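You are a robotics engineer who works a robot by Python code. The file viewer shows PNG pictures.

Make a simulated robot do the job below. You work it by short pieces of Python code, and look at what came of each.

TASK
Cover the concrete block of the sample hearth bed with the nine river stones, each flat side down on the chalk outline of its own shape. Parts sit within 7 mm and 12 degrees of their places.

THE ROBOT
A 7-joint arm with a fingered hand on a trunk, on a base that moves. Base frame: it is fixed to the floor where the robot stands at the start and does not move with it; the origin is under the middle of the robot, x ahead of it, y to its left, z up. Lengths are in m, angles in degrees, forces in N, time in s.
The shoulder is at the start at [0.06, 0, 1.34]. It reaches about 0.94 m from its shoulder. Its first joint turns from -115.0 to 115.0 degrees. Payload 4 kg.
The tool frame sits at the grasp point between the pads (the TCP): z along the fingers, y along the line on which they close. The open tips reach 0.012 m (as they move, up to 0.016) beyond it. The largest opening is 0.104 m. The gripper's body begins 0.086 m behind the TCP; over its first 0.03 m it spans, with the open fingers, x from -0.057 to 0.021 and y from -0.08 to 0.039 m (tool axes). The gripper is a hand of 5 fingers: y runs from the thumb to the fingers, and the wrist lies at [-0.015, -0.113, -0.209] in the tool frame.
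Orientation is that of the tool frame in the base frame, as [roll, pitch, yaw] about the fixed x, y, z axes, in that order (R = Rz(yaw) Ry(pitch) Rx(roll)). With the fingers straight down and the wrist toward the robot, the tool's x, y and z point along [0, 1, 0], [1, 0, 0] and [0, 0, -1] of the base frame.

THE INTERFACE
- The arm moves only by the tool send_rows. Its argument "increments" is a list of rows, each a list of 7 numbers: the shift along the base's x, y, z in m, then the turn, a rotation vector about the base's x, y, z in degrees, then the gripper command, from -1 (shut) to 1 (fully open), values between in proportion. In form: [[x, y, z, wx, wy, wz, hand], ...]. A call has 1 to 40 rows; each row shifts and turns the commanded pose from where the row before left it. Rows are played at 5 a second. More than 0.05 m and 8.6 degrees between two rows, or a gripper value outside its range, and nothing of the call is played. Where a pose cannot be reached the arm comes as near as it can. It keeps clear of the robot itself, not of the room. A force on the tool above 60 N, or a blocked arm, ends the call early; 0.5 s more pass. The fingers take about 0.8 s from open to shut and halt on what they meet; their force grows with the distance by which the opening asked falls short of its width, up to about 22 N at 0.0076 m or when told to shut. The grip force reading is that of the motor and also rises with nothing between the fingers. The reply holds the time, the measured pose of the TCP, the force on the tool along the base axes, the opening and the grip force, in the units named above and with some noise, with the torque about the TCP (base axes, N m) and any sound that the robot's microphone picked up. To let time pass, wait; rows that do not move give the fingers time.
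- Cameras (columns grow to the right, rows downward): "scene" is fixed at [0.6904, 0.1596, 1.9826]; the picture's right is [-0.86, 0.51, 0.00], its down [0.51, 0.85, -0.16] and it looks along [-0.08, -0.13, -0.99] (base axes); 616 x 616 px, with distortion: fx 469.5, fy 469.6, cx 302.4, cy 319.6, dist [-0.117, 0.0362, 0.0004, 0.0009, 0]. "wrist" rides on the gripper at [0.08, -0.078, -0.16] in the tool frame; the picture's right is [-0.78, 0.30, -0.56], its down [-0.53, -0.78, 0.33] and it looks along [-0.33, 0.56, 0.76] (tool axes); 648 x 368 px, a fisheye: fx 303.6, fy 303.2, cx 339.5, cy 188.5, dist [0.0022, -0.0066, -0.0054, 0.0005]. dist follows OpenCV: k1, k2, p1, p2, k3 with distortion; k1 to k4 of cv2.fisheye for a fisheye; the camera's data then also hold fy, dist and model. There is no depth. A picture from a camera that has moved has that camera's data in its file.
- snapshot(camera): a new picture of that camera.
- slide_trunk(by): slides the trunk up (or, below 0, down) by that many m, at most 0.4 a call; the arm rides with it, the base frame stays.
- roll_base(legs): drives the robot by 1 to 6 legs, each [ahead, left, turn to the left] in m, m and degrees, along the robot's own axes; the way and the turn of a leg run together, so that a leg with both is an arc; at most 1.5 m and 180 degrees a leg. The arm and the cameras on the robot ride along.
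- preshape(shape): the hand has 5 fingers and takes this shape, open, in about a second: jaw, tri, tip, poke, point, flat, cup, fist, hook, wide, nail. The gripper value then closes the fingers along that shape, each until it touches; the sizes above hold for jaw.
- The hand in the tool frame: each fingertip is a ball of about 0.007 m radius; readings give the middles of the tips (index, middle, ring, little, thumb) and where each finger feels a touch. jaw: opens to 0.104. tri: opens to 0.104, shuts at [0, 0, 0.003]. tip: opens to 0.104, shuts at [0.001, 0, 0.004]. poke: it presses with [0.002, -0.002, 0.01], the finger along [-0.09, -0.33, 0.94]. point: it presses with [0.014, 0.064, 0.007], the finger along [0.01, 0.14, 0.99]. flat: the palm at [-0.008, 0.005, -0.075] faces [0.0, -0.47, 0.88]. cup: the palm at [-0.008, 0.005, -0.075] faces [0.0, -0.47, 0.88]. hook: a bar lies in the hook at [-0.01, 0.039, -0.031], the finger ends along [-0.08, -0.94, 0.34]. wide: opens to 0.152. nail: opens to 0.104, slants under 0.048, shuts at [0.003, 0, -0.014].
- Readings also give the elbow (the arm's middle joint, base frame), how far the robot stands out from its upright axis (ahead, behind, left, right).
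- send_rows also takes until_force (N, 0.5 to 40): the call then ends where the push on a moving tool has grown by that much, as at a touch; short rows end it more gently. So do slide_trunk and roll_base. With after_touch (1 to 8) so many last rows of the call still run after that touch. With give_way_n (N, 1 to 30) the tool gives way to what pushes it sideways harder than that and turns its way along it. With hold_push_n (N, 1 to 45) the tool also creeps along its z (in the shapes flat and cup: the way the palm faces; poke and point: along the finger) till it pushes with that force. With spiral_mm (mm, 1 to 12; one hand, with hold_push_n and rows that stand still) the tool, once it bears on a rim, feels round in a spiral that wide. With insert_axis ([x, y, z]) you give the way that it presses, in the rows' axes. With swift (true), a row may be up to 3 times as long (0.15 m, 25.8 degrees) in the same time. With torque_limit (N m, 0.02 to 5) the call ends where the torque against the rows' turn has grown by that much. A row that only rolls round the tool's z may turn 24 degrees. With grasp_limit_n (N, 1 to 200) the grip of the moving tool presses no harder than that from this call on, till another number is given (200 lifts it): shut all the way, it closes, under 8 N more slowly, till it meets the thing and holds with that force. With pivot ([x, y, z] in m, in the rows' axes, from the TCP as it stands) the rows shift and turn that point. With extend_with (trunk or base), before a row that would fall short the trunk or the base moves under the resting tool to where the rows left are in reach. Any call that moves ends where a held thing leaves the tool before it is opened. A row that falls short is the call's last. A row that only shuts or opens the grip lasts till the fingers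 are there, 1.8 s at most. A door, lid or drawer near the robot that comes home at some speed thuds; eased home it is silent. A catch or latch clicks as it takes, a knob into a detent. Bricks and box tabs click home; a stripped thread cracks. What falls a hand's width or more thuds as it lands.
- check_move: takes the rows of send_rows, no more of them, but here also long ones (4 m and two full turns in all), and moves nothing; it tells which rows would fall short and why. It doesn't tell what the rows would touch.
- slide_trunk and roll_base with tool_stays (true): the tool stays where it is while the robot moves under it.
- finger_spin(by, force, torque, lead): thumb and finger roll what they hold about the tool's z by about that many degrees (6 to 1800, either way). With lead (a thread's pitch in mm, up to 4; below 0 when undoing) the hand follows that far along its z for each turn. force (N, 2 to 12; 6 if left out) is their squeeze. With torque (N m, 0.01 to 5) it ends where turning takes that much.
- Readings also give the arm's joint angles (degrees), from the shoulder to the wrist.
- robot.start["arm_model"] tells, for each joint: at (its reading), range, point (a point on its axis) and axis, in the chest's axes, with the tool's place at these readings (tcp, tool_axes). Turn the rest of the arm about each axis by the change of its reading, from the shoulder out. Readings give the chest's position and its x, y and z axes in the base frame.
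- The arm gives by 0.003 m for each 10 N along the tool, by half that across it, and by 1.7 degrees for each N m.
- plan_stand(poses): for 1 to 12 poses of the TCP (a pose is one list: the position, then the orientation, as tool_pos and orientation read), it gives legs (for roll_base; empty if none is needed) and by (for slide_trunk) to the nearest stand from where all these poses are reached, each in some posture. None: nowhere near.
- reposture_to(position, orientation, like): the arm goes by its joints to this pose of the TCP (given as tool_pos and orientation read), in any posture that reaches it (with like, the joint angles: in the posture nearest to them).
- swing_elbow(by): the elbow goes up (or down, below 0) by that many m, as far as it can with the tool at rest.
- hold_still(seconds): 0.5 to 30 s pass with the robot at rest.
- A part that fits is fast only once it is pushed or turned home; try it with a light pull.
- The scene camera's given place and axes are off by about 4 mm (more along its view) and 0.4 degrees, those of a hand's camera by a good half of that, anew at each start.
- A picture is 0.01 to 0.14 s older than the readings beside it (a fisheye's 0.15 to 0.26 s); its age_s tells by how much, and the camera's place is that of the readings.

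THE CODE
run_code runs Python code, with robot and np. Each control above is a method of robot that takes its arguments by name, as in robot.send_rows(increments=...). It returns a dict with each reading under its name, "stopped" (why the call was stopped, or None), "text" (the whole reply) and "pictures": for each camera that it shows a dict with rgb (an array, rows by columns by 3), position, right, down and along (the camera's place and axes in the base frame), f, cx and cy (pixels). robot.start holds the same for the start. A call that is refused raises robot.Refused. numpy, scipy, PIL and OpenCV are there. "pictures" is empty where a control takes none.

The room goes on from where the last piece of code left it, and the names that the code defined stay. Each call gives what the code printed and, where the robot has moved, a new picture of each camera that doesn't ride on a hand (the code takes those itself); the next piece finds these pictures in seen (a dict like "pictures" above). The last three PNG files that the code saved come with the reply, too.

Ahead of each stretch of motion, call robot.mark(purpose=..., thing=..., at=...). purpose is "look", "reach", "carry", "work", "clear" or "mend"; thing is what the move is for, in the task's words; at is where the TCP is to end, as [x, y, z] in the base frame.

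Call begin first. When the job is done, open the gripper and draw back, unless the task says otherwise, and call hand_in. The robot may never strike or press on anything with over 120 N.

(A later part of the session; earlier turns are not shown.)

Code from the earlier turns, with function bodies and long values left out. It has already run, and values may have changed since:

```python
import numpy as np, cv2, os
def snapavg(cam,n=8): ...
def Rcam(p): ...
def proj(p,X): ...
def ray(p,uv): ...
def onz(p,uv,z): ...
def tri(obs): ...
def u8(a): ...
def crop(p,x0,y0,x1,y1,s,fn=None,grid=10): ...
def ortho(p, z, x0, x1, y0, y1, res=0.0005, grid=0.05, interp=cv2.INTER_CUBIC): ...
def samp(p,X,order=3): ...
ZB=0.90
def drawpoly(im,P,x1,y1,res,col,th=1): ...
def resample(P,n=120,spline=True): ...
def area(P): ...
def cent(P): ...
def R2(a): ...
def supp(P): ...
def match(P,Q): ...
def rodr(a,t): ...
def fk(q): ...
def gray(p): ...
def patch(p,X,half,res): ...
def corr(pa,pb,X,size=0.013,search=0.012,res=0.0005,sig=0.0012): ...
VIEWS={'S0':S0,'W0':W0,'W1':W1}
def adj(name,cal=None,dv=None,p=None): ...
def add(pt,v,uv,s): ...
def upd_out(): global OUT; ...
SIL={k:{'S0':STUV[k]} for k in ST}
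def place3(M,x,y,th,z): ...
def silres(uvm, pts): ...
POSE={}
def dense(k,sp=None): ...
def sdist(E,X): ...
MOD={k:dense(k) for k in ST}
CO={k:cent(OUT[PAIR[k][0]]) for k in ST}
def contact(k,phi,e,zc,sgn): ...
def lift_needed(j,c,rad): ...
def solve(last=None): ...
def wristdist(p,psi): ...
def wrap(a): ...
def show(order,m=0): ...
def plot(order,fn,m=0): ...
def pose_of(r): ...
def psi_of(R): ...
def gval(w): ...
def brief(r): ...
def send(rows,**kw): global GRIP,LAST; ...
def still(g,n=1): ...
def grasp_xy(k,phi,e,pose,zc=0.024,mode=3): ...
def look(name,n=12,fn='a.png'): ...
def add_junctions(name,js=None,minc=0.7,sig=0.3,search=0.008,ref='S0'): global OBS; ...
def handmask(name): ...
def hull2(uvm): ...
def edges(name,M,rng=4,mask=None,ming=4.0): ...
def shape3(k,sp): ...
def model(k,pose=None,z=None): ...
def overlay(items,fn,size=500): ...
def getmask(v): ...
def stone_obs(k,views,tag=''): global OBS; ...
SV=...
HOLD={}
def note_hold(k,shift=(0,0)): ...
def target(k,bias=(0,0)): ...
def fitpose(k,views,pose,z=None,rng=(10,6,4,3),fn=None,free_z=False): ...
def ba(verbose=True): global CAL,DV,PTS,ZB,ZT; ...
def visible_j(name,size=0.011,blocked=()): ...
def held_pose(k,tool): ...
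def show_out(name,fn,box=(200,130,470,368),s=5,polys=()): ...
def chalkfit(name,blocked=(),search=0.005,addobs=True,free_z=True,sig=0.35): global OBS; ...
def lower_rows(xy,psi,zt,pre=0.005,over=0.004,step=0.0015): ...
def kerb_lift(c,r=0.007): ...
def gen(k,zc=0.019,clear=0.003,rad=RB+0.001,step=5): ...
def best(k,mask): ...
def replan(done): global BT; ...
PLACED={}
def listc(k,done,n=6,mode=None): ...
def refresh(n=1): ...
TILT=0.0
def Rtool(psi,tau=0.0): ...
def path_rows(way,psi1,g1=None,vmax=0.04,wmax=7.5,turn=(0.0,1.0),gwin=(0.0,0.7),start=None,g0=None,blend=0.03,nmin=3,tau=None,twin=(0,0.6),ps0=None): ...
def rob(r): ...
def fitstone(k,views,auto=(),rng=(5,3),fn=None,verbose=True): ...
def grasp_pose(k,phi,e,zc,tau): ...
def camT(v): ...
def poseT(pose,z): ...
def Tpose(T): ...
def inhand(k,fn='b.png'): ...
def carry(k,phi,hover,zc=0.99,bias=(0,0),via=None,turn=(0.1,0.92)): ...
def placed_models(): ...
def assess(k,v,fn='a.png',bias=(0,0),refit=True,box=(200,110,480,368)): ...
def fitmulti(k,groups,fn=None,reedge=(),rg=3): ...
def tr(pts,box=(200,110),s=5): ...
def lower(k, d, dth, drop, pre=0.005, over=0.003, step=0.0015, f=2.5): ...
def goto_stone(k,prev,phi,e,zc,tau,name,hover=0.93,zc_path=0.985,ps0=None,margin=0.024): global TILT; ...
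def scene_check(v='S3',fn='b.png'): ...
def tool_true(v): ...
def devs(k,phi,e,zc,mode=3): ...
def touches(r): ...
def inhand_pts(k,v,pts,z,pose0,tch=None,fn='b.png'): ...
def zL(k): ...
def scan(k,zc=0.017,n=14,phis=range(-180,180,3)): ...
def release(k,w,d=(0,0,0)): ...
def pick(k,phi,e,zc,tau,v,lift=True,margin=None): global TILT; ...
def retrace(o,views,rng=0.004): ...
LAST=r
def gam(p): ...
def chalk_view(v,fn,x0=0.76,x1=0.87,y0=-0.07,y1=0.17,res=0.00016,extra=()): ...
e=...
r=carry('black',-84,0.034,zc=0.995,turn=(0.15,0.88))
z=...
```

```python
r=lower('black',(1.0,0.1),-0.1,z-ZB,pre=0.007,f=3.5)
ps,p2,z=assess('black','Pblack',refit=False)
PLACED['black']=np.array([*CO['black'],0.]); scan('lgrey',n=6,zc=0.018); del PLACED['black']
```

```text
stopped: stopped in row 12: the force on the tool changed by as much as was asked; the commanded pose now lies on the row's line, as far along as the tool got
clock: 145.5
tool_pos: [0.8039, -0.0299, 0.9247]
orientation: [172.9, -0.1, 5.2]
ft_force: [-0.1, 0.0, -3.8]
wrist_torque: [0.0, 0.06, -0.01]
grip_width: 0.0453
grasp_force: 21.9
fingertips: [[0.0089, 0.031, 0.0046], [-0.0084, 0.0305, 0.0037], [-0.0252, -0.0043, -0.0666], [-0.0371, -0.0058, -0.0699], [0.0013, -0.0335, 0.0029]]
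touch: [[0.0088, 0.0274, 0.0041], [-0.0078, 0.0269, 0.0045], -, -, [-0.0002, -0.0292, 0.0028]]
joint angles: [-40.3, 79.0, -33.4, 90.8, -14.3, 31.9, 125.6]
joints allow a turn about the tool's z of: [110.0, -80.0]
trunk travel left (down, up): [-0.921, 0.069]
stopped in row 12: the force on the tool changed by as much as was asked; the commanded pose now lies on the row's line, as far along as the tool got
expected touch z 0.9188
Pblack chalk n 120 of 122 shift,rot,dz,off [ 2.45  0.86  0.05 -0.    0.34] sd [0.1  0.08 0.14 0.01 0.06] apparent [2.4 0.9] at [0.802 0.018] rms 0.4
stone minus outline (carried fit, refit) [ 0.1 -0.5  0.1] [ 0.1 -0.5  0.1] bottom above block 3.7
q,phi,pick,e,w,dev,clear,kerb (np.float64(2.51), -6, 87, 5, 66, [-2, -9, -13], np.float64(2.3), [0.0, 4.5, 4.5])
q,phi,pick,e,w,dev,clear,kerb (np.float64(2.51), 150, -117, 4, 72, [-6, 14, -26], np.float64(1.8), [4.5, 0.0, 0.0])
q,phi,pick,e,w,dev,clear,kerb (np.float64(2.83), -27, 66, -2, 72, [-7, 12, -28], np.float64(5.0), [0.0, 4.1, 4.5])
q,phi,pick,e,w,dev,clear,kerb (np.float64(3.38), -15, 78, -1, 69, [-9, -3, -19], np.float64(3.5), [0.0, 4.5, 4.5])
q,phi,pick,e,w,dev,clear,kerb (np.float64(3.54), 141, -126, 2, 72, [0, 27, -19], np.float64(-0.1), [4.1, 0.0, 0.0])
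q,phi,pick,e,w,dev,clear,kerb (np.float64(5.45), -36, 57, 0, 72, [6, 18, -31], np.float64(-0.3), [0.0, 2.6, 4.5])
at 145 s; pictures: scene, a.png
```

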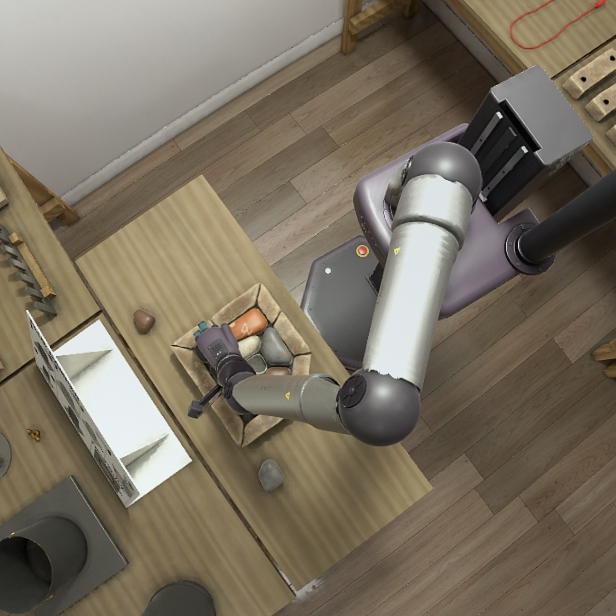

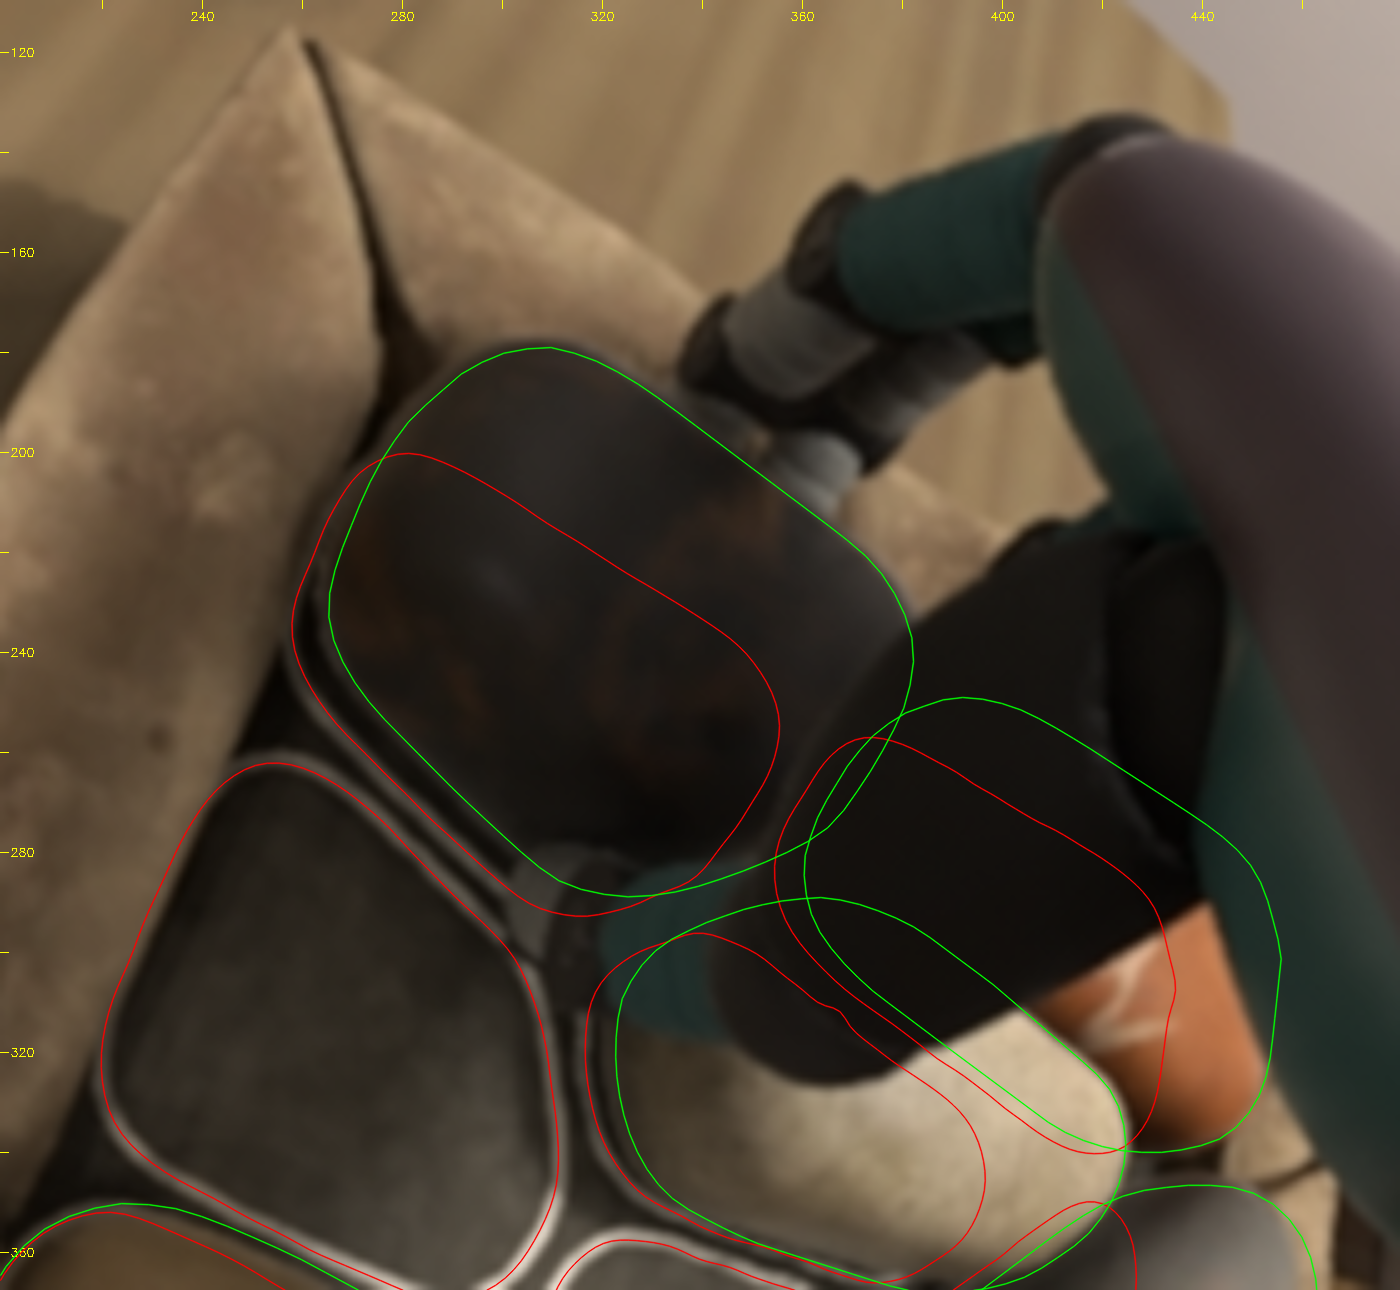

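```python
for phi in (-26,-23,-20,-17,-14): print(phi,[(e,devs('lgrey',phi,e*1e-3,0.018)) for e in (-3,-2,-1,0,1,2)])
r=release('black',0.065,(0,0,-0.0006))
r=goto_stone('lgrey','black',-19,0.0,0.018,-6,'W10',hover=0.935,zc_path=0.99)
VIEWS['S3']=snapavg('scene',6); scene_check()
```

```text
-26 [(-3, [-11, 13, -27]), (-2, [-8, 10, -28]), (-1, [-6, 5, -28]), (0, [-4, 1, -29]), (1, [-3, -1, -29]), (2, [0, -2, -30])]
-23 [(-3, [-12, 7, -25]), (-2, [-11, 4, -26]), (-1, [-9, 2, -26]), (0, [-6, 1, -27]), (1, [-4, -2, -27]), (2, [-2, -4, -27])]
-20 [(-3, [-12, 5, -23]), (-2, [-11, 3, -24]), (-1, [-9, 1, -24]), (0, [-8, -2, -24]), (1, [-6, -5, -24]), (2, [-4, -7, -24])]
-17 [(-3, [-12, 3, -21]), (-2, [-11, 0, -21]), (-1, [-9, -2, -21]), (0, [-8, -4, -21]), (1, [-7, -6, -21]), (2, [-5, -8, -22])]
-14 [(-3, [-13, 1, -18]), (-2, [-11, -1, -18]), (-1, [-10, -3, -18]), (0, [-8, -5, -19]), (1, [-7, -7, -19]), (2, [-5, -9, -19])]
stopped: None
clock: 147.0
tool_pos: [0.8031, -0.0303, 0.9245]
orientation: [172.9, -0.2, 5.2]
ft_force: [-0.1, 0.1, 0.1]
wrist_torque: [0.04, -0.01, -0.04]
grip_width: 0.0653
grasp_force: 0.0
fingertips: [[0.0091, 0.0396, 0.0044], [-0.0089, 0.0395, 0.0035], [-0.025, -0.0067, -0.0579], [-0.0364, -0.0082, -0.0638], [0.0001, -0.0412, 0.0027]]
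joint angles: [-40.4, 79.1, -33.4, 90.9, -14.3, 31.7, 125.7]
joints allow a turn about the tool's z of: [110.0, -80.0]
trunk travel left (down, up): [-0.921, 0.069]
27 psi 73.7 every row is in reach
stopped: None
clock: 152.9
tool_pos: [0.8454, 0.2866, 0.9366]
orientation: [174.1, 0.2, 163.5]
ft_force: [-1.1, 0.3, 0.0]
wrist_torque: [0.01, -0.02, 0.01]
grip_width: 0.094
grasp_force: 0.1
fingertips: [[0.0088, 0.0554, 0.004], [-0.0086, 0.0536, 0.0041], [-0.0252, -0.0069, -0.0556], [-0.0358, -0.0086, -0.0616], [-0.0001, -0.0551, 0.0028]]
joint angles: [-58.3, 101.1, -67.6, 79.8, -38.7, -78.5, 67.0]
joints allow a turn about the tool's z of: [210.0, -140.0]
trunk travel left (down, up): [-0.921, 0.069]
at 153 s; pictures: scene, a.png, b.png
```

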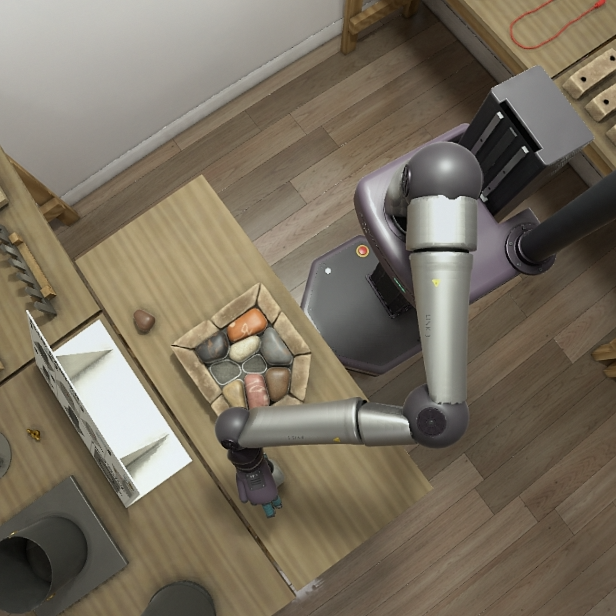

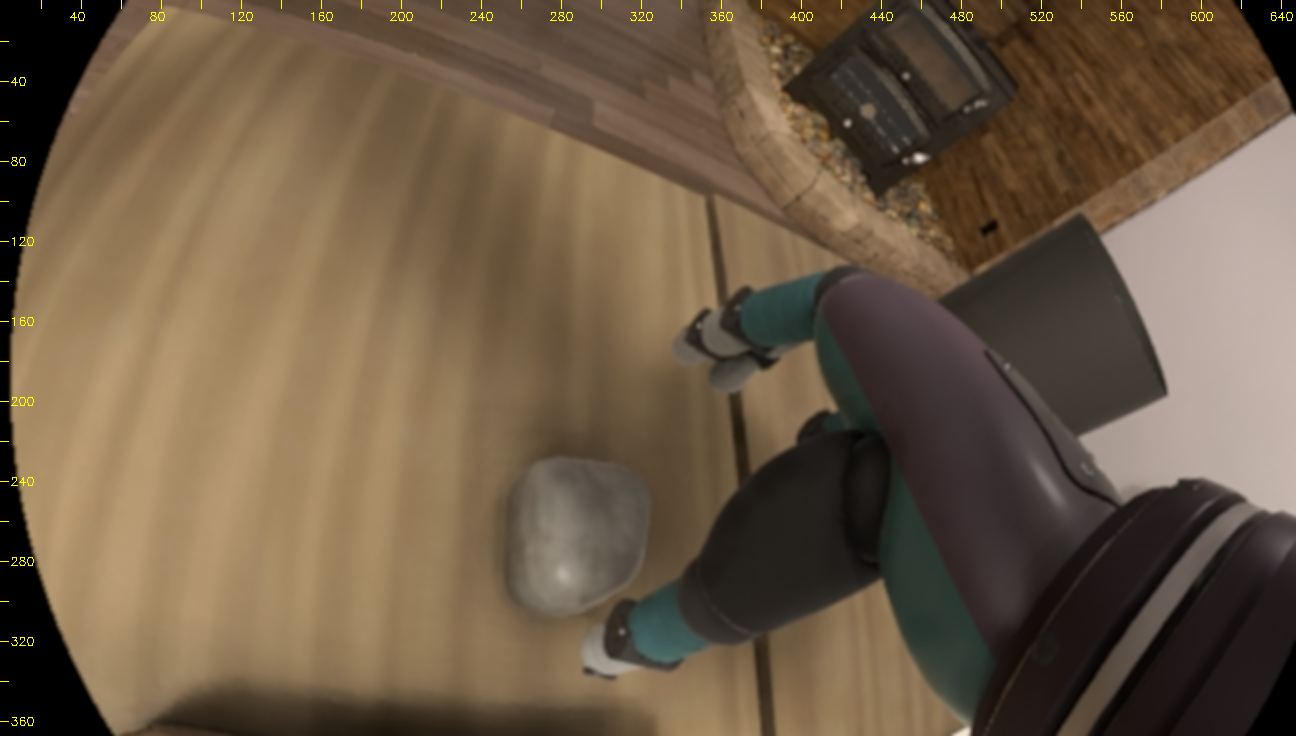

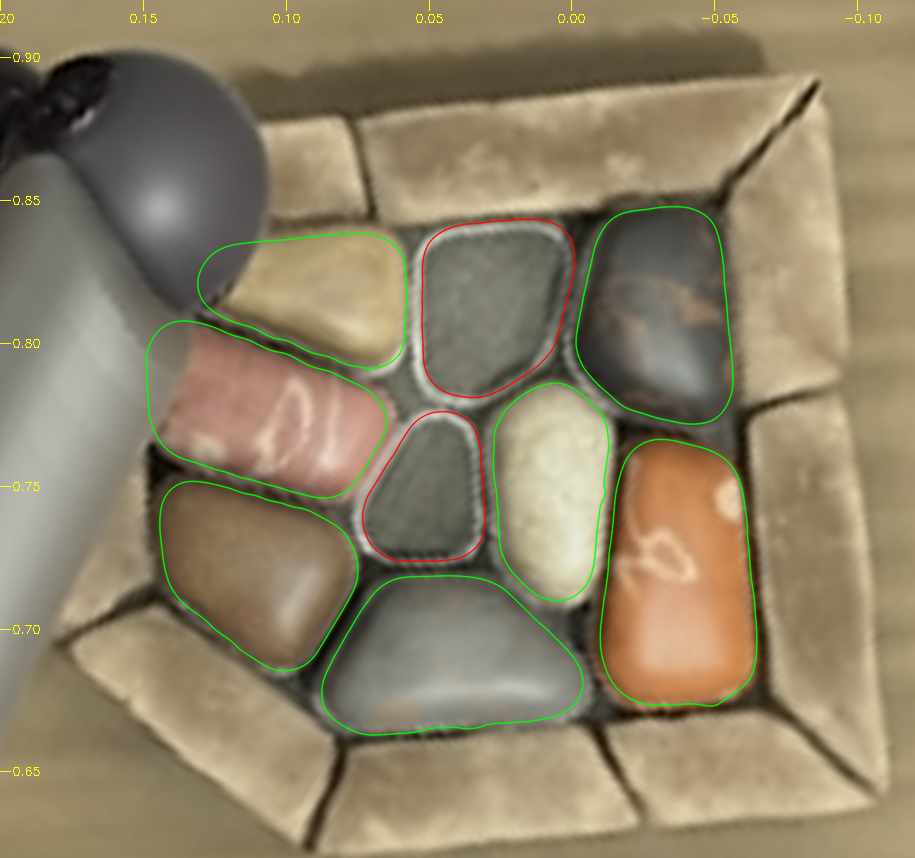

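```python
add('Tf','W10',(352,97),1.0)
SV['lgrey']=SV['lgrey']+['W10']; fitstone('lgrey',SV['lgrey'],auto=['W10'],rng=(5,3))
refresh(1)
overlay([(v,model('lgrey'),SIL['lgrey'][v]) for v in ['S0','P1','W10']],'b.png',450)
print(tool_true('W10')[0],VIEWS['W10']['tool'][0])
print(fitpose('lgrey',['W10'],POSE['lgrey'],rng=(3,))[0],POSE['lgrey'])
def clear3(k,phi,e,zc,dz=(0,0.006,0.006),out=0.004):
    o3=np.r_[CO[k],0]; cs=[contact(k,phi,e,zc,-1)]+[contact(k,phi,e+o,zc,1) for o in (-0.009,0.009)]
    return [round(float(min(sdist(MOD[j][1],(c[0]+o3+c[2]*out+[0,0,d]-np.r_[CO[j],0])[None])[0] for j in PLACED)-0.007)*1e3) for c,d in zip(cs,dz)]
for phi in (-35,-32,-29,-26,-20,-14,-8,-4): print(phi,[(e,devs('lgrey',phi,e*1e-3,0.018),clear3('lgrey',phi,e*1e-3,0.018)) for e in ((-3,-2,-1,0) if phi<-22 else (0,2,4,6))])
```

```text
lgrey [846.12 287.24  93.28  44.07  17.82   3.25   0.23   1.32  -3.1   -0.28] rms 0.45
scene [ 1.7 -1.3 -1.7] [ 0.09 -0.18  0.08] wrist [-0.5  1.1  2.3] [0.11 0.07 0.06] sd [0.8 0.6 1. ]
ZB 0.8992 1.3 ZT 0.8486 1.4 J0 [0.783  0.0542 0.8992] [0.5 0.5 1.3]
{'W0': 0.57, 'W10': 0.59, 'W1': 0.33, 'H2': 0.15, 'W4': 0.59, 'W7': 1.09, 'W6': 0.84, 'W9': 0.28, 'P1': 0.21, 'W3': 0.12, 'W5': 0.65, 'W2': 0.17, 'W8': 0.08, 'S0': 0.31}
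small [ 929.79 -187.41  -62.94   36.99   15.49    2.87    0.09   -0.28   -0.56    1.86] rms 0.46
lgrey [846.26 287.22  93.34  43.93  17.13   3.18   0.22   1.37  -3.18  -0.25] rms 0.44
[0.84531993 0.28649182 0.93640444] [0.8454 0.2866 0.9366]
lgrey pose [ 0.8464  0.2872 94.1441] z 0.8486 rms 0.36
[ 0.84639941  0.28722949 94.14408773] [ 0.84625669  0.28722369 93.33971673]
-35 [(-3, [-1, 24, -25], [4, -2, 15]), (-2, [0, 23, -27], [3, -1, 16]), (-1, [1, 20, -29], [2, 0, 17]), (0, [4, 13, -31], [2, 1, 18])]
-32 [(-3, [-7, 22, -27], [6, 0, 18]), (-2, [-3, 14, -28], [5, 1, 19]), (-1, [1, 10, -30], [4, 2, 20]), (0, [3, 9, -31], [4, 3, 21])]
-29 [(-3, [-8, 12, -27], [8, 3, 20]), (-2, [-7, 11, -29], [7, 4, 21]), (-1, [-5, 11, -30], [6, 5, 22]), (0, [-1, 8, -31], [6, 6, 23])]
-26 [(-3, [-11, 13, -27], [11, 5, 22]), (-2, [-8, 10, -28], [10, 6, 23]), (-1, [-6, 5, -28], [9, 7, 24]), (0, [-4, 1, -29], [8, 8, 25])]
-20 [(0, [-8, -2, -24], [9, 13, 29]), (2, [-4, -7, -24], [11, 15, 31]), (4, [1, -10, -25], [9, 16, 32]), (6, [4, -14, -25], [7, 18, 30])]
-14 [(0, [-8, -5, -19], [4, 17, 32]), (2, [-5, -9, -19], [6, 19, 31]), (4, [-3, -12, -19], [8, 21, 29]), (6, [1, -14, -20], [10, 22, 27])]
-8 [(0, [-9, -6, -13], [-1, 21, 29]), (2, [-6, -8, -14], [1, 23, 27]), (4, [-3, -10, -14], [3, 25, 26]), (6, [0, -11, -15], [5, 26, 24])]
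-4 [(0, [-13, -5, -10], [-5, 24, 27]), (2, [-7, -6, -11], [-3, 25, 25]), (4, [-3, -7, -12], [-1, 27, 24]), (6, [0, -8, -13], [1, 29, 22])]
at 153 s; pictures: b.png
```

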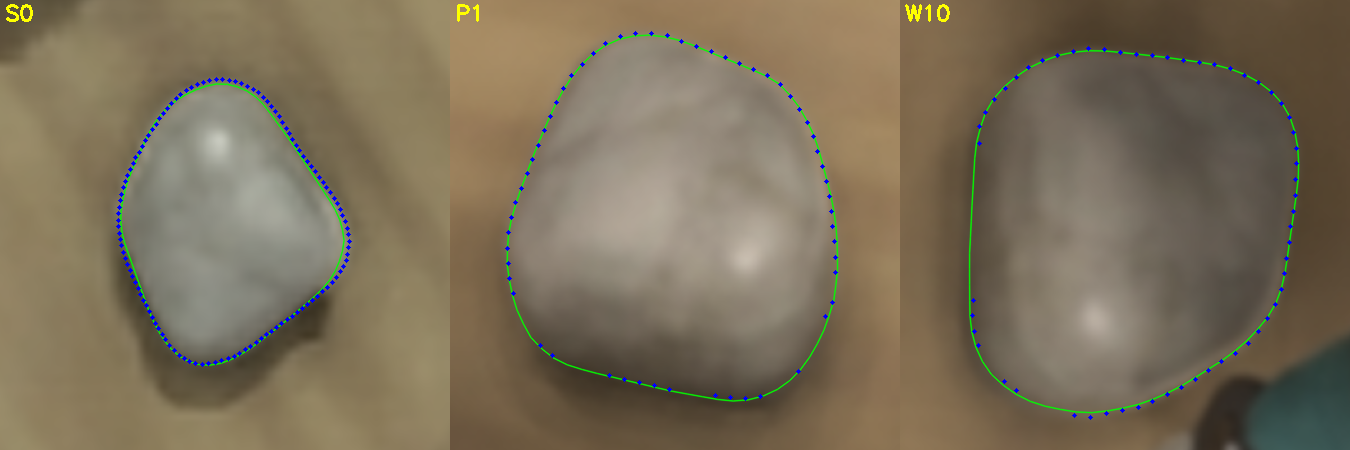

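```python
POSE['lgrey'][2]=93.7
r=pick('lgrey',-11,0.004,0.018,-6,'W10',margin=0.022)
del SV['lgrey']
```

```text
grasp [0.8419 0.2844 0.8701] 82.7 0.0678
stopped: None
clock: 156.3
tool_pos: [0.8436, 0.2847, 0.8671]
orientation: [174.1, -0.3, 172.7]
ft_force: [0.1, 0.2, 0.1]
mean force: [0.0, 0.22, 0.14]
wrist_torque: [0.01, -0.01, 0.04]
grip_width: 0.0611
grasp_force: 22.1
fingertips: [[0.0084, 0.0333, 0.0036], [-0.0091, 0.0392, 0.0043], [-0.0251, -0.0058, -0.0573], [-0.0365, -0.0083, -0.0628], [0.0002, -0.0392, 0.0031]]
touch: [[0.0075, 0.0292, 0.0041], [-0.0103, 0.0333, 0.0035], -, -, [-0.0002, -0.0337, 0.0027]]
joint angles: [-51.2, 106.3, -63.3, 67.4, -41.3, -77.3, 59.0]
joints allow a turn about the tool's z of: [200.0, -10.0]
trunk travel left (down, up): [-0.921, 0.069]
stopped: None
clock: 157.6
tool_pos: [0.8418, 0.2838, 0.8834]
orientation: [174.1, -0.3, 172.6]
ft_force: [0.4, -0.1, -1.9]
mean force: [0.15, -0.1, -3.09]
wrist_torque: [-0.03, 0.01, 0.01]
grip_width: 0.056
grasp_force: 21.8
fingertips: [[0.0093, 0.0325, 0.0044], [-0.0091, 0.0378, 0.0041], [-0.0249, -0.0052, -0.0652], [-0.0369, -0.0058, -0.0697], [0.0002, -0.0392, 0.0031]]
touch: [[0.009, 0.0287, 0.0037], [-0.0098, 0.0335, 0.004], -, -, [0.001, -0.0343, 0.0033]]
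joint angles: [-52.0, 104.6, -63.6, 69.7, -42.2, -78.6, 59.1]
joints allow a turn about the tool's z of: [210.0, -80.0]
trunk travel left (down, up): [-0.921, 0.069]
at 158 s; pictures: scene, a.png
```

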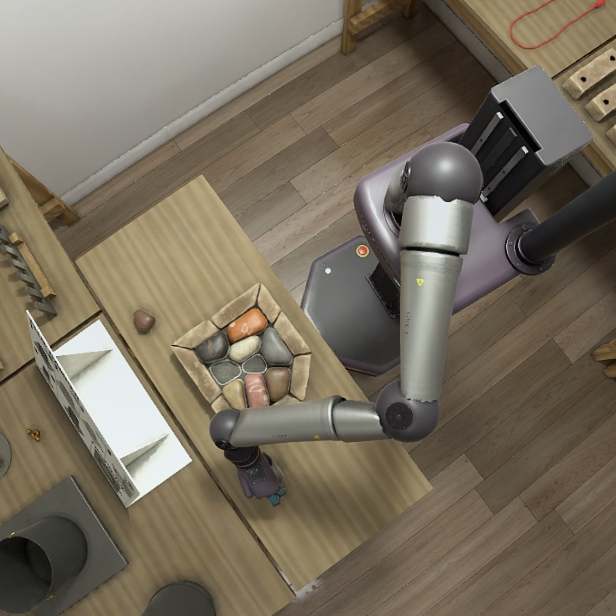

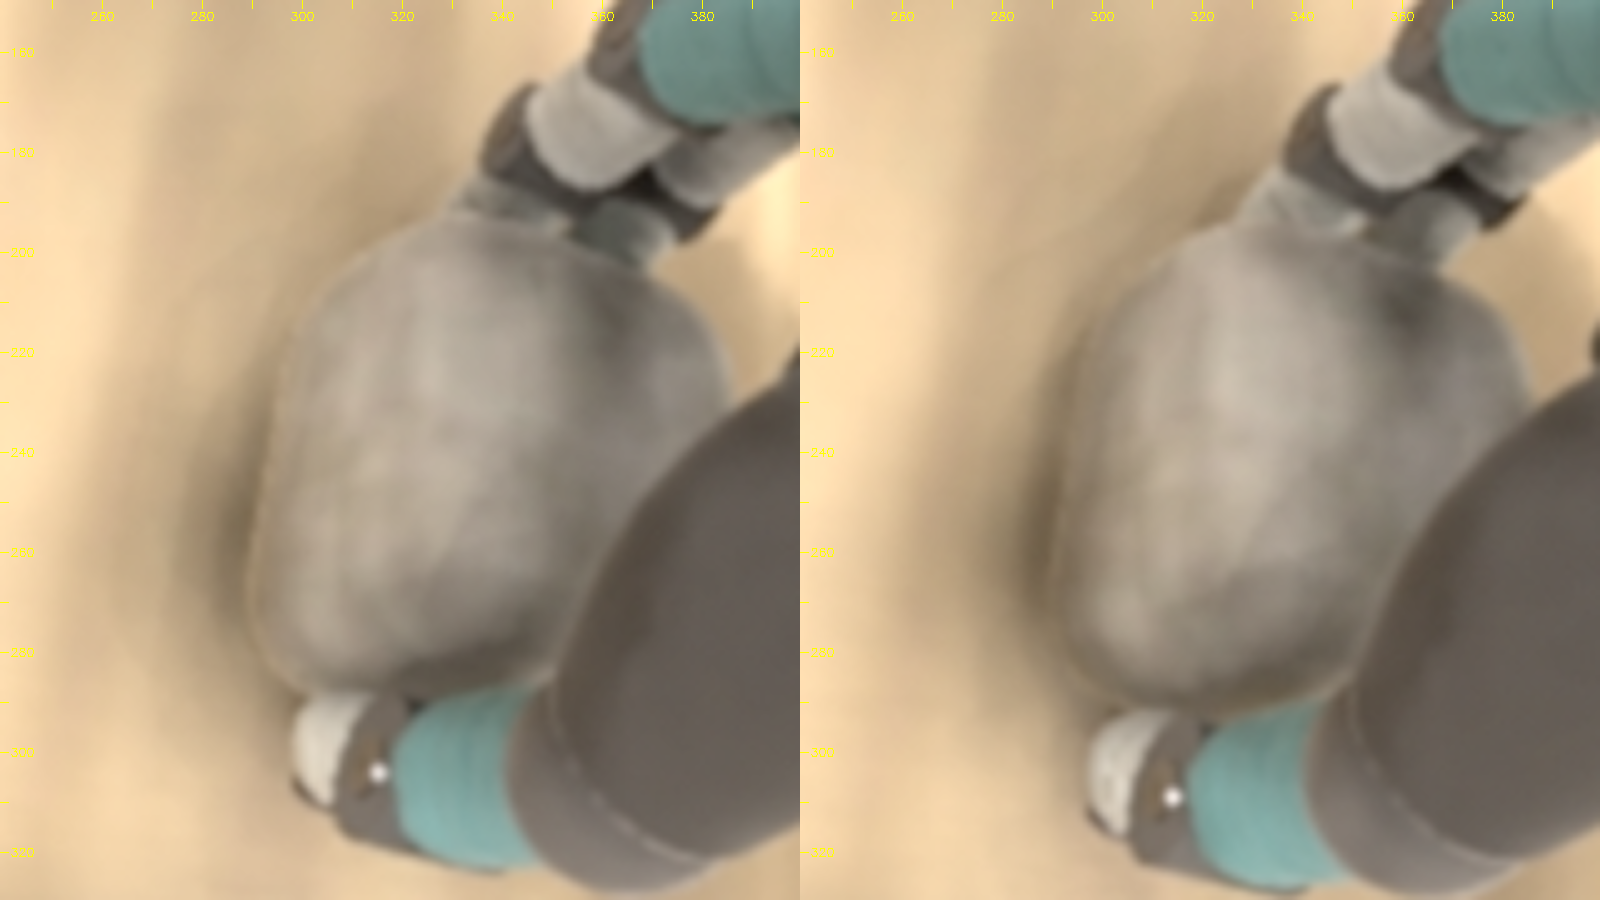

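```python
e=tr([(460,211),(415,222),(370,250),(325,288),(297,330),(278,400),(262,490),(248,570),(247,620),(262,665),(290,692),(520,222),(580,247),(640,275),(690,303),(718,345),(730,395),(540,672)],(240,150))
p,zz=inhand_pts('lgrey','Llgrey',e,VIEWS['Llgrey']['tool'][0][2]-0.0198,POSE['lgrey'],touches(LAST))
# where the fingertips will stand at the place
def tips_at_place(k):
    xy,psi=target(k); return np.array([*xy,ZB+HOLD[k]['h']])+np.array(LAST['fingertips'])[[0,1,4]]@Rtool(psi,TILT).T,psi
T,psi=tips_at_place('lgrey'); print(T,psi)
for q in T: print({j:round(float(sdist(MOD[j][1],(q+[0,0,0.005]-[*CO[j],ZB])[None])[0]-0.007)*1e3) for j in PLACED})
```

```text
lgrey [ 0.8456  0.2851 90.5222] 0.8638 sd [0.4 0.4 0.9 0.6 0.3] grow 0.6 rms 1.6 touch res [0.7 1.2 1.4] {'off': array([ 0.0018, -0.0036]), 'dth': np.float64(7.9532), 'h': np.float64(0.0196)}
[[0.84678128 0.03603089 0.91782498]
 [0.84942459 0.0170829  0.91867734]
 [0.77476624 0.03690358 0.91162317]] -7.95319397518432
{'pink': 64, 'orange': 94, 'cream': 58, 'brown': 112, 'grey': 121, 'tan': 20, 'black': 39}
{'pink': 77, 'orange': 86, 'cream': 56, 'brown': 124, 'grey': 125, 'tan': 38, 'black': 22}
{'pink': 20, 'orange': 49, 'cream': 3, 'brown': 52, 'grey': 48, 'tan': 23, 'black': 37}
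at 158 s; pictures: b.png
```

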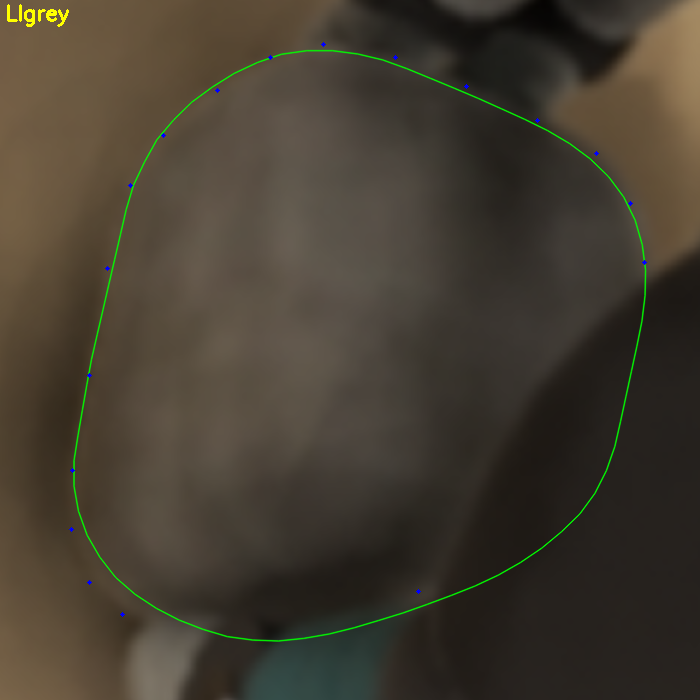

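```python
HOLD['lgrey']['dth']+=1.0
r=carry('lgrey',-10,0.036,zc=0.995,turn=(0.15,0.85))
if r and not r['stopped']: ps,p2,z=assess('lgrey','Hlgrey',refit=False)
```

```text
19 every row is in reach
stopped: None
clock: 161.7
tool_pos: [0.8132, 0.0308, 0.9554]
orientation: [174.3, 0.4, 81.0]
ft_force: [-0.1, -0.2, -3.5]
wrist_torque: [-0.01, 0.03, 0.01]
grip_width: 0.0559
grasp_force: 21.9
fingertips: [[0.0093, 0.0325, 0.0044], [-0.0091, 0.0378, 0.0041], [-0.0249, -0.0039, -0.0661], [-0.0369, -0.0048, -0.0703], [-0.0002, -0.0382, 0.0026]]
touch: [[0.0084, 0.0291, 0.0038], [-0.0096, 0.034, 0.004], -, -, [-0.0006, -0.0341, 0.0034]]
joint angles: [-58.9, 91.6, -54.9, 114.0, -20.0, -42.3, 93.0]
joints allow a turn about the tool's z of: [200.0, -50.0]
trunk travel left (down, up): [-0.921, 0.069]
Hlgrey chalk n 81 of 83 shift,rot,dz,off [-1.96  0.05 -0.06 -0.    0.06] sd [0.1  0.08 0.17 0.01 0.06] apparent [-2.   0.1] at [0.77  0.039] rms 0.46
stone minus outline (carried fit, refit) [ 2.3 -0.1 -1.1] [ 2.3 -0.1 -1.1] bottom above block 34.1
at 162 s; pictures: scene, a.png
```

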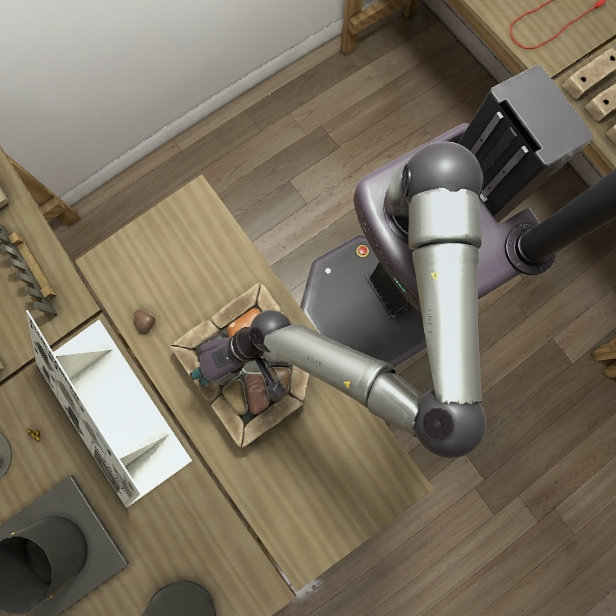

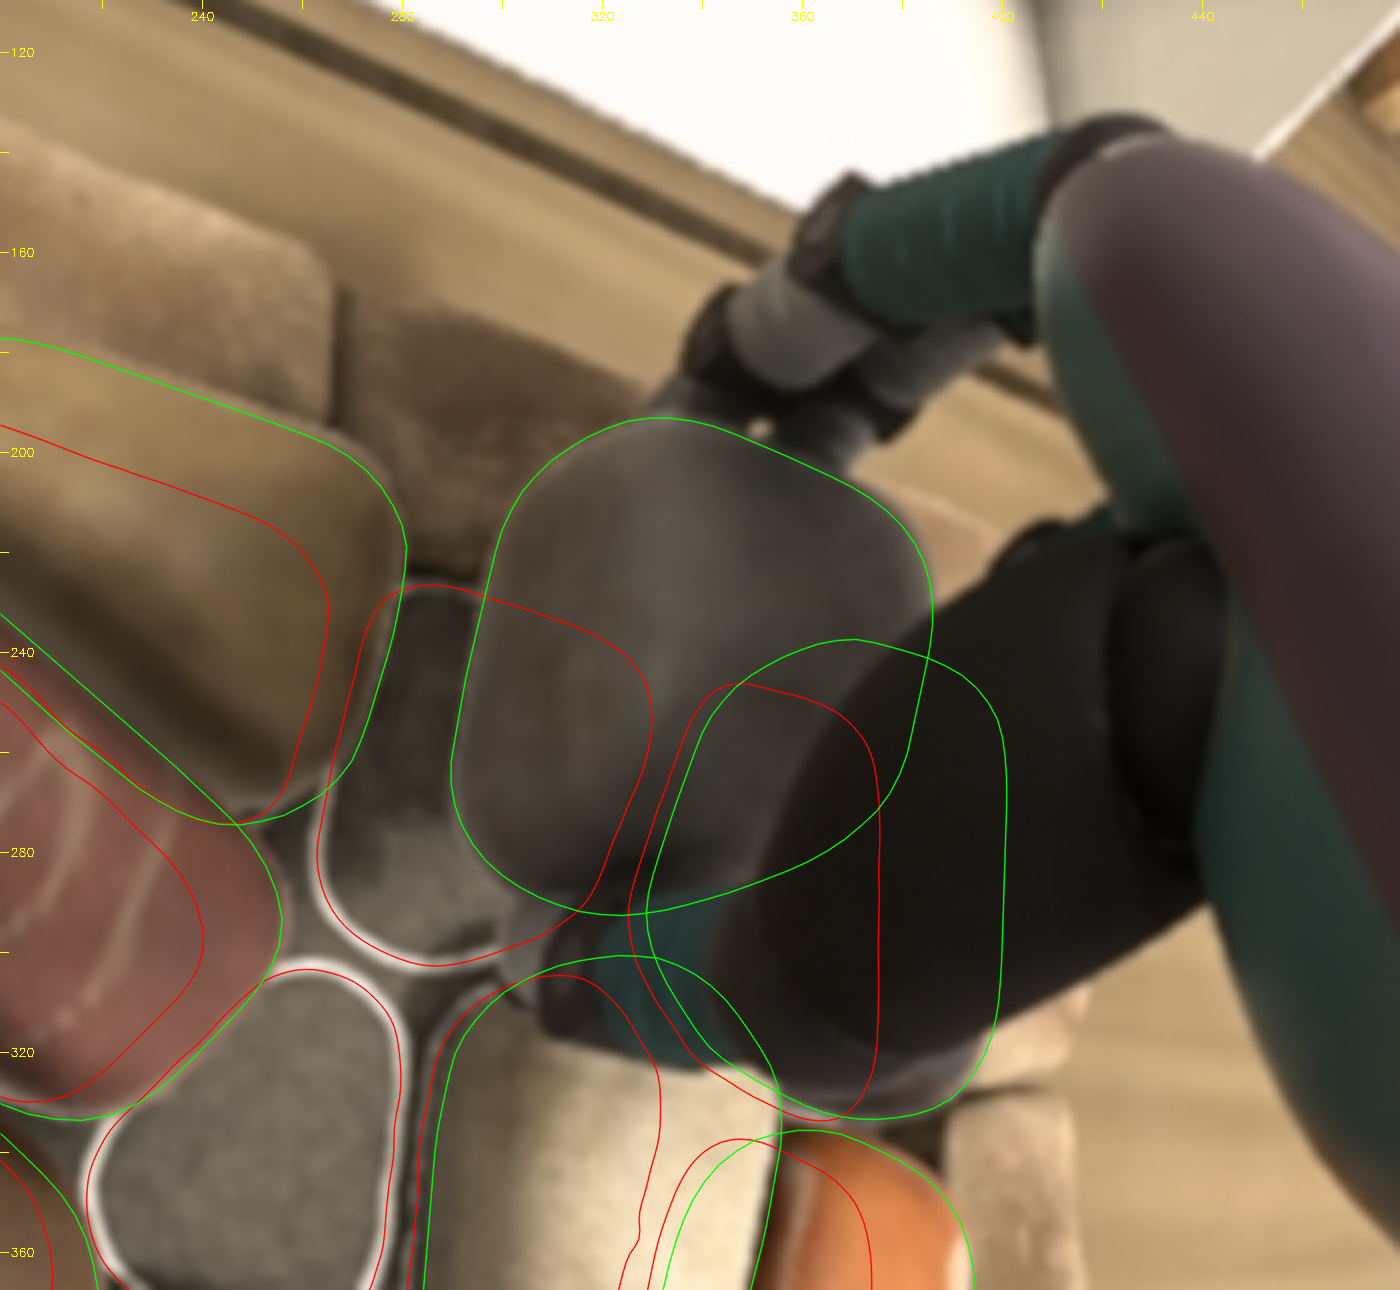

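```python
r=lower('lgrey',(-1.9,0.4),0.5,z-ZB,pre=0.009,f=3.5)
ps,p2,z=assess('lgrey','Plgrey',refit=False)
```

```text
stopped: stopped in row 14: the force on the tool changed by as much as was asked; the commanded pose now lies on the row's line, as far along as the tool got
clock: 164.9
tool_pos: [0.8137, 0.0322, 0.9232]
orientation: [173.6, 0.3, 81.5]
ft_force: [-0.3, -1.0, -1.9]
wrist_torque: [0.01, 0.0, 0.04]
grip_width: 0.0559
grasp_force: 21.9
fingertips: [[0.0093, 0.0325, 0.0044], [-0.0091, 0.0378, 0.0041], [-0.0249, -0.0039, -0.0661], [-0.0369, -0.0048, -0.0703], [-0.0002, -0.0382, 0.0026]]
touch: [[0.0078, 0.0289, 0.0043], [-0.0102, 0.034, 0.0043], -, -, [0.0004, -0.034, 0.003]]
joint angles: [-59.6, 95.2, -53.7, 112.3, -16.0, -42.6, 92.5]
joints allow a turn about the tool's z of: [200.0, -30.0]
trunk travel left (down, up): [-0.912, 0.078]
stopped in row 14: the force on the tool changed by as much as was asked; the commanded pose now lies on the row's line, as far along as the tool got
expected touch z 0.9213
Plgrey chalk n 60 of 64 shift,rot,dz,off [0.48 0.63 0.17 0.   0.14] sd [0.17 0.07 0.23 0.01 0.06] apparent [0.5 0.6] at [0.758 0.038] rms 0.47
stone minus outline (carried fit, refit) [ 0.5  3.1 -0.5] [ 0.5  3.1 -0.5] bottom above block 5.9
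at 165 s; pictures: scene, a.png
```

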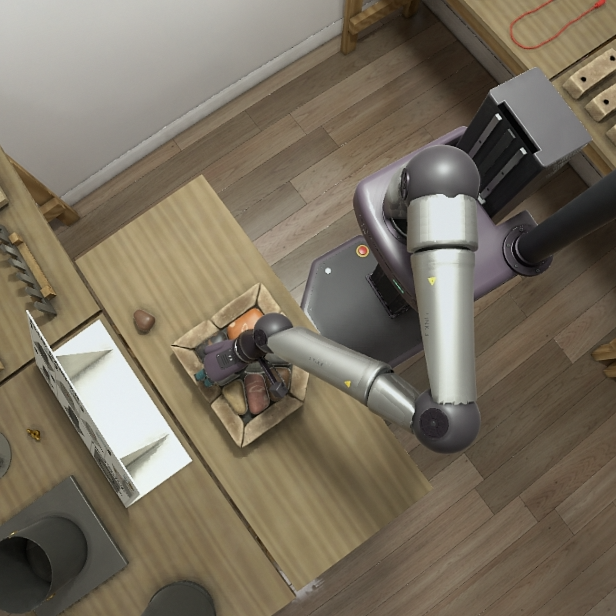

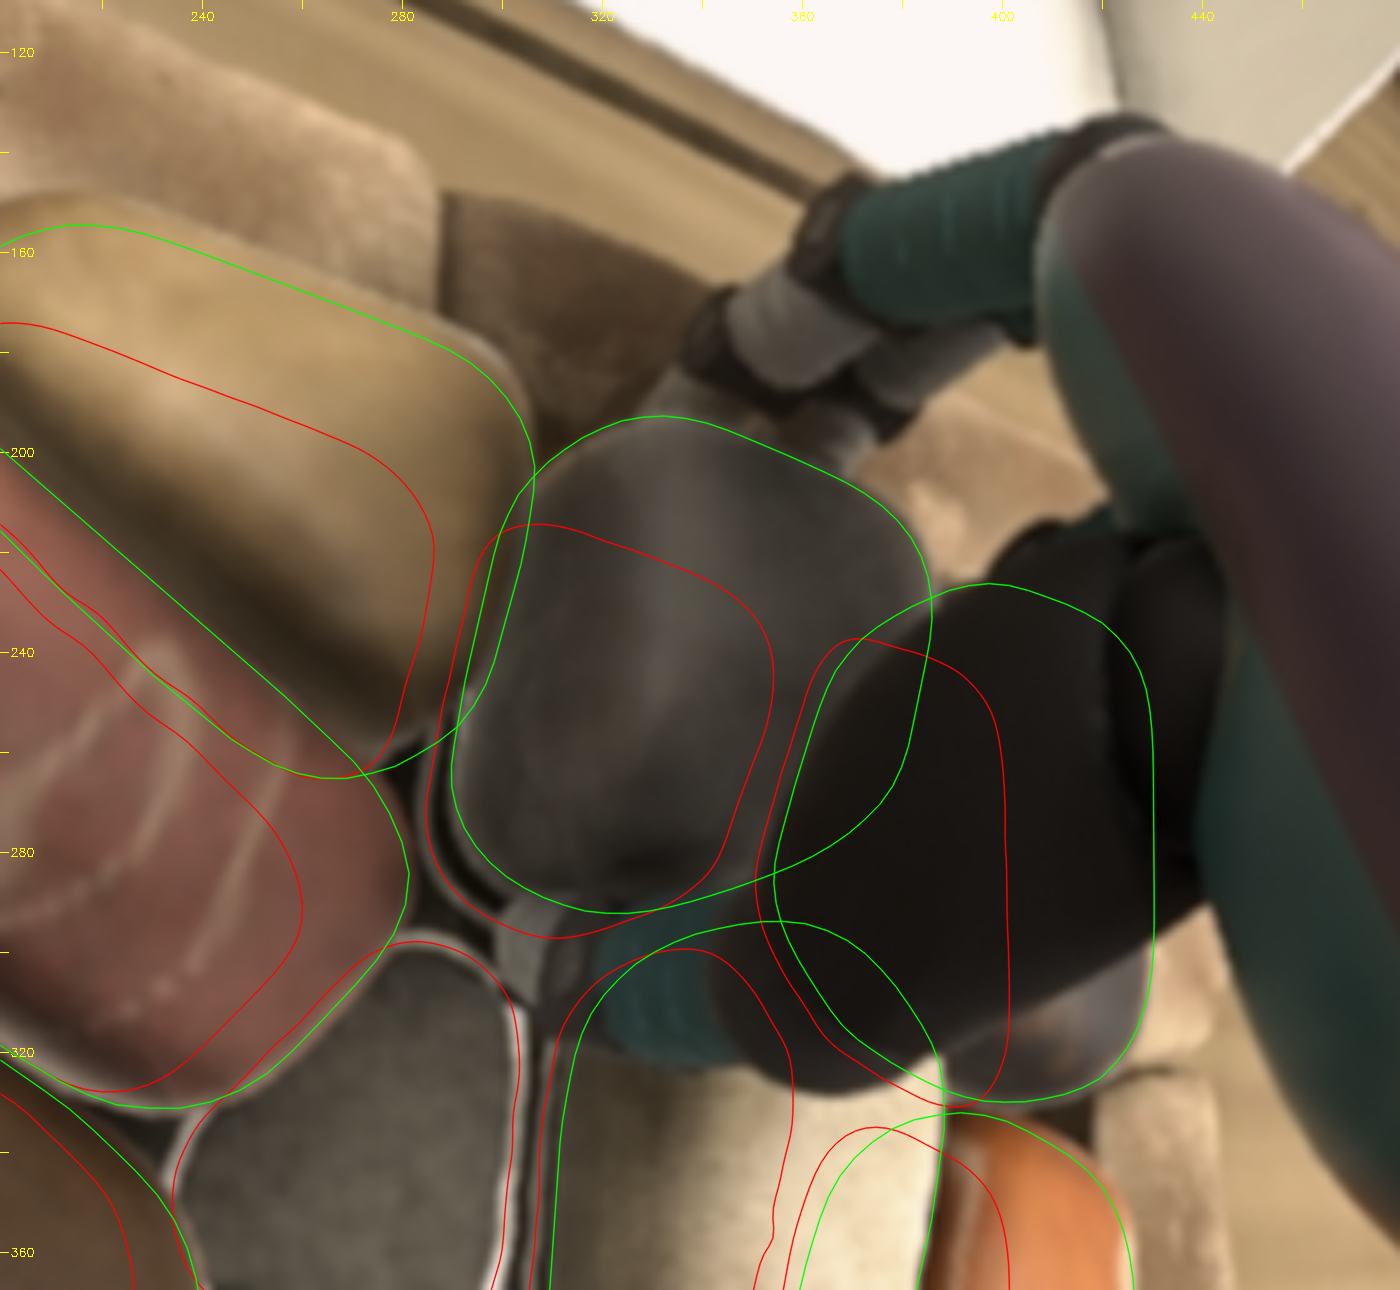

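```python
r=robot.hold_still(seconds=0.5); LAST=r; brief(r)
look('Plgrey2',fn=None)
ps,p2,z=assess('lgrey','Plgrey2',refit=False,box=(150,100,430,368))
print(VIEWS['Plgrey2']['position']-VIEWS['Plgrey2']['tool'][0],VIEWS['Plgrey']['position']-VIEWS['Plgrey']['tool'][0],VIEWS['Hlgrey']['position']-VIEWS['Hlgrey']['tool'][0])
show_out('Hlgrey','b.png',box=(150,100,430,368),polys=placed_models())
```

```text
stopped: None
clock: 165.4
tool_pos: [0.8136, 0.0317, 0.9231]
orientation: [173.6, 0.3, 81.5]
ft_force: [-0.5, 0.0, -1.7]
mean force: [-0.26, 0.57, -1.59]
wrist_torque: [0.04, -0.03, 0.03]
grip_width: 0.0559
grasp_force: 21.9
fingertips: [[0.0093, 0.0325, 0.0044], [-0.0091, 0.0378, 0.0041], [-0.0249, -0.0039, -0.0661], [-0.0369, -0.0048, -0.0703], [-0.0002, -0.0382, 0.0026]]
touch: [[0.0079, 0.0293, 0.004], [-0.01, 0.0346, 0.0044], -, -, [0.0003, -0.0347, 0.0034]]
joint angles: [-59.5, 95.3, -53.7, 112.3, -15.9, -42.8, 92.5]
trunk travel left (down, up): [-0.912, 0.078]
Plgrey2 chalk n 57 of 61 shift,rot,dz,off [ 0.6  -1.1   0.06  0.    0.16] sd [0.16 0.07 0.21 0.01 0.06] apparent [ 0.6 -1.1] at [0.759 0.038] rms 0.48
stone minus outline (carried fit, refit) [ 0.2  3.  -0.5] [ 0.2  3.  -0.5] bottom above block 6.2
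[-0.0826  0.0942  0.152 ] [-0.0826  0.0956  0.1515] [-0.0796  0.0947  0.1482]
at 165 s; pictures: scene, a.png, b.png
```

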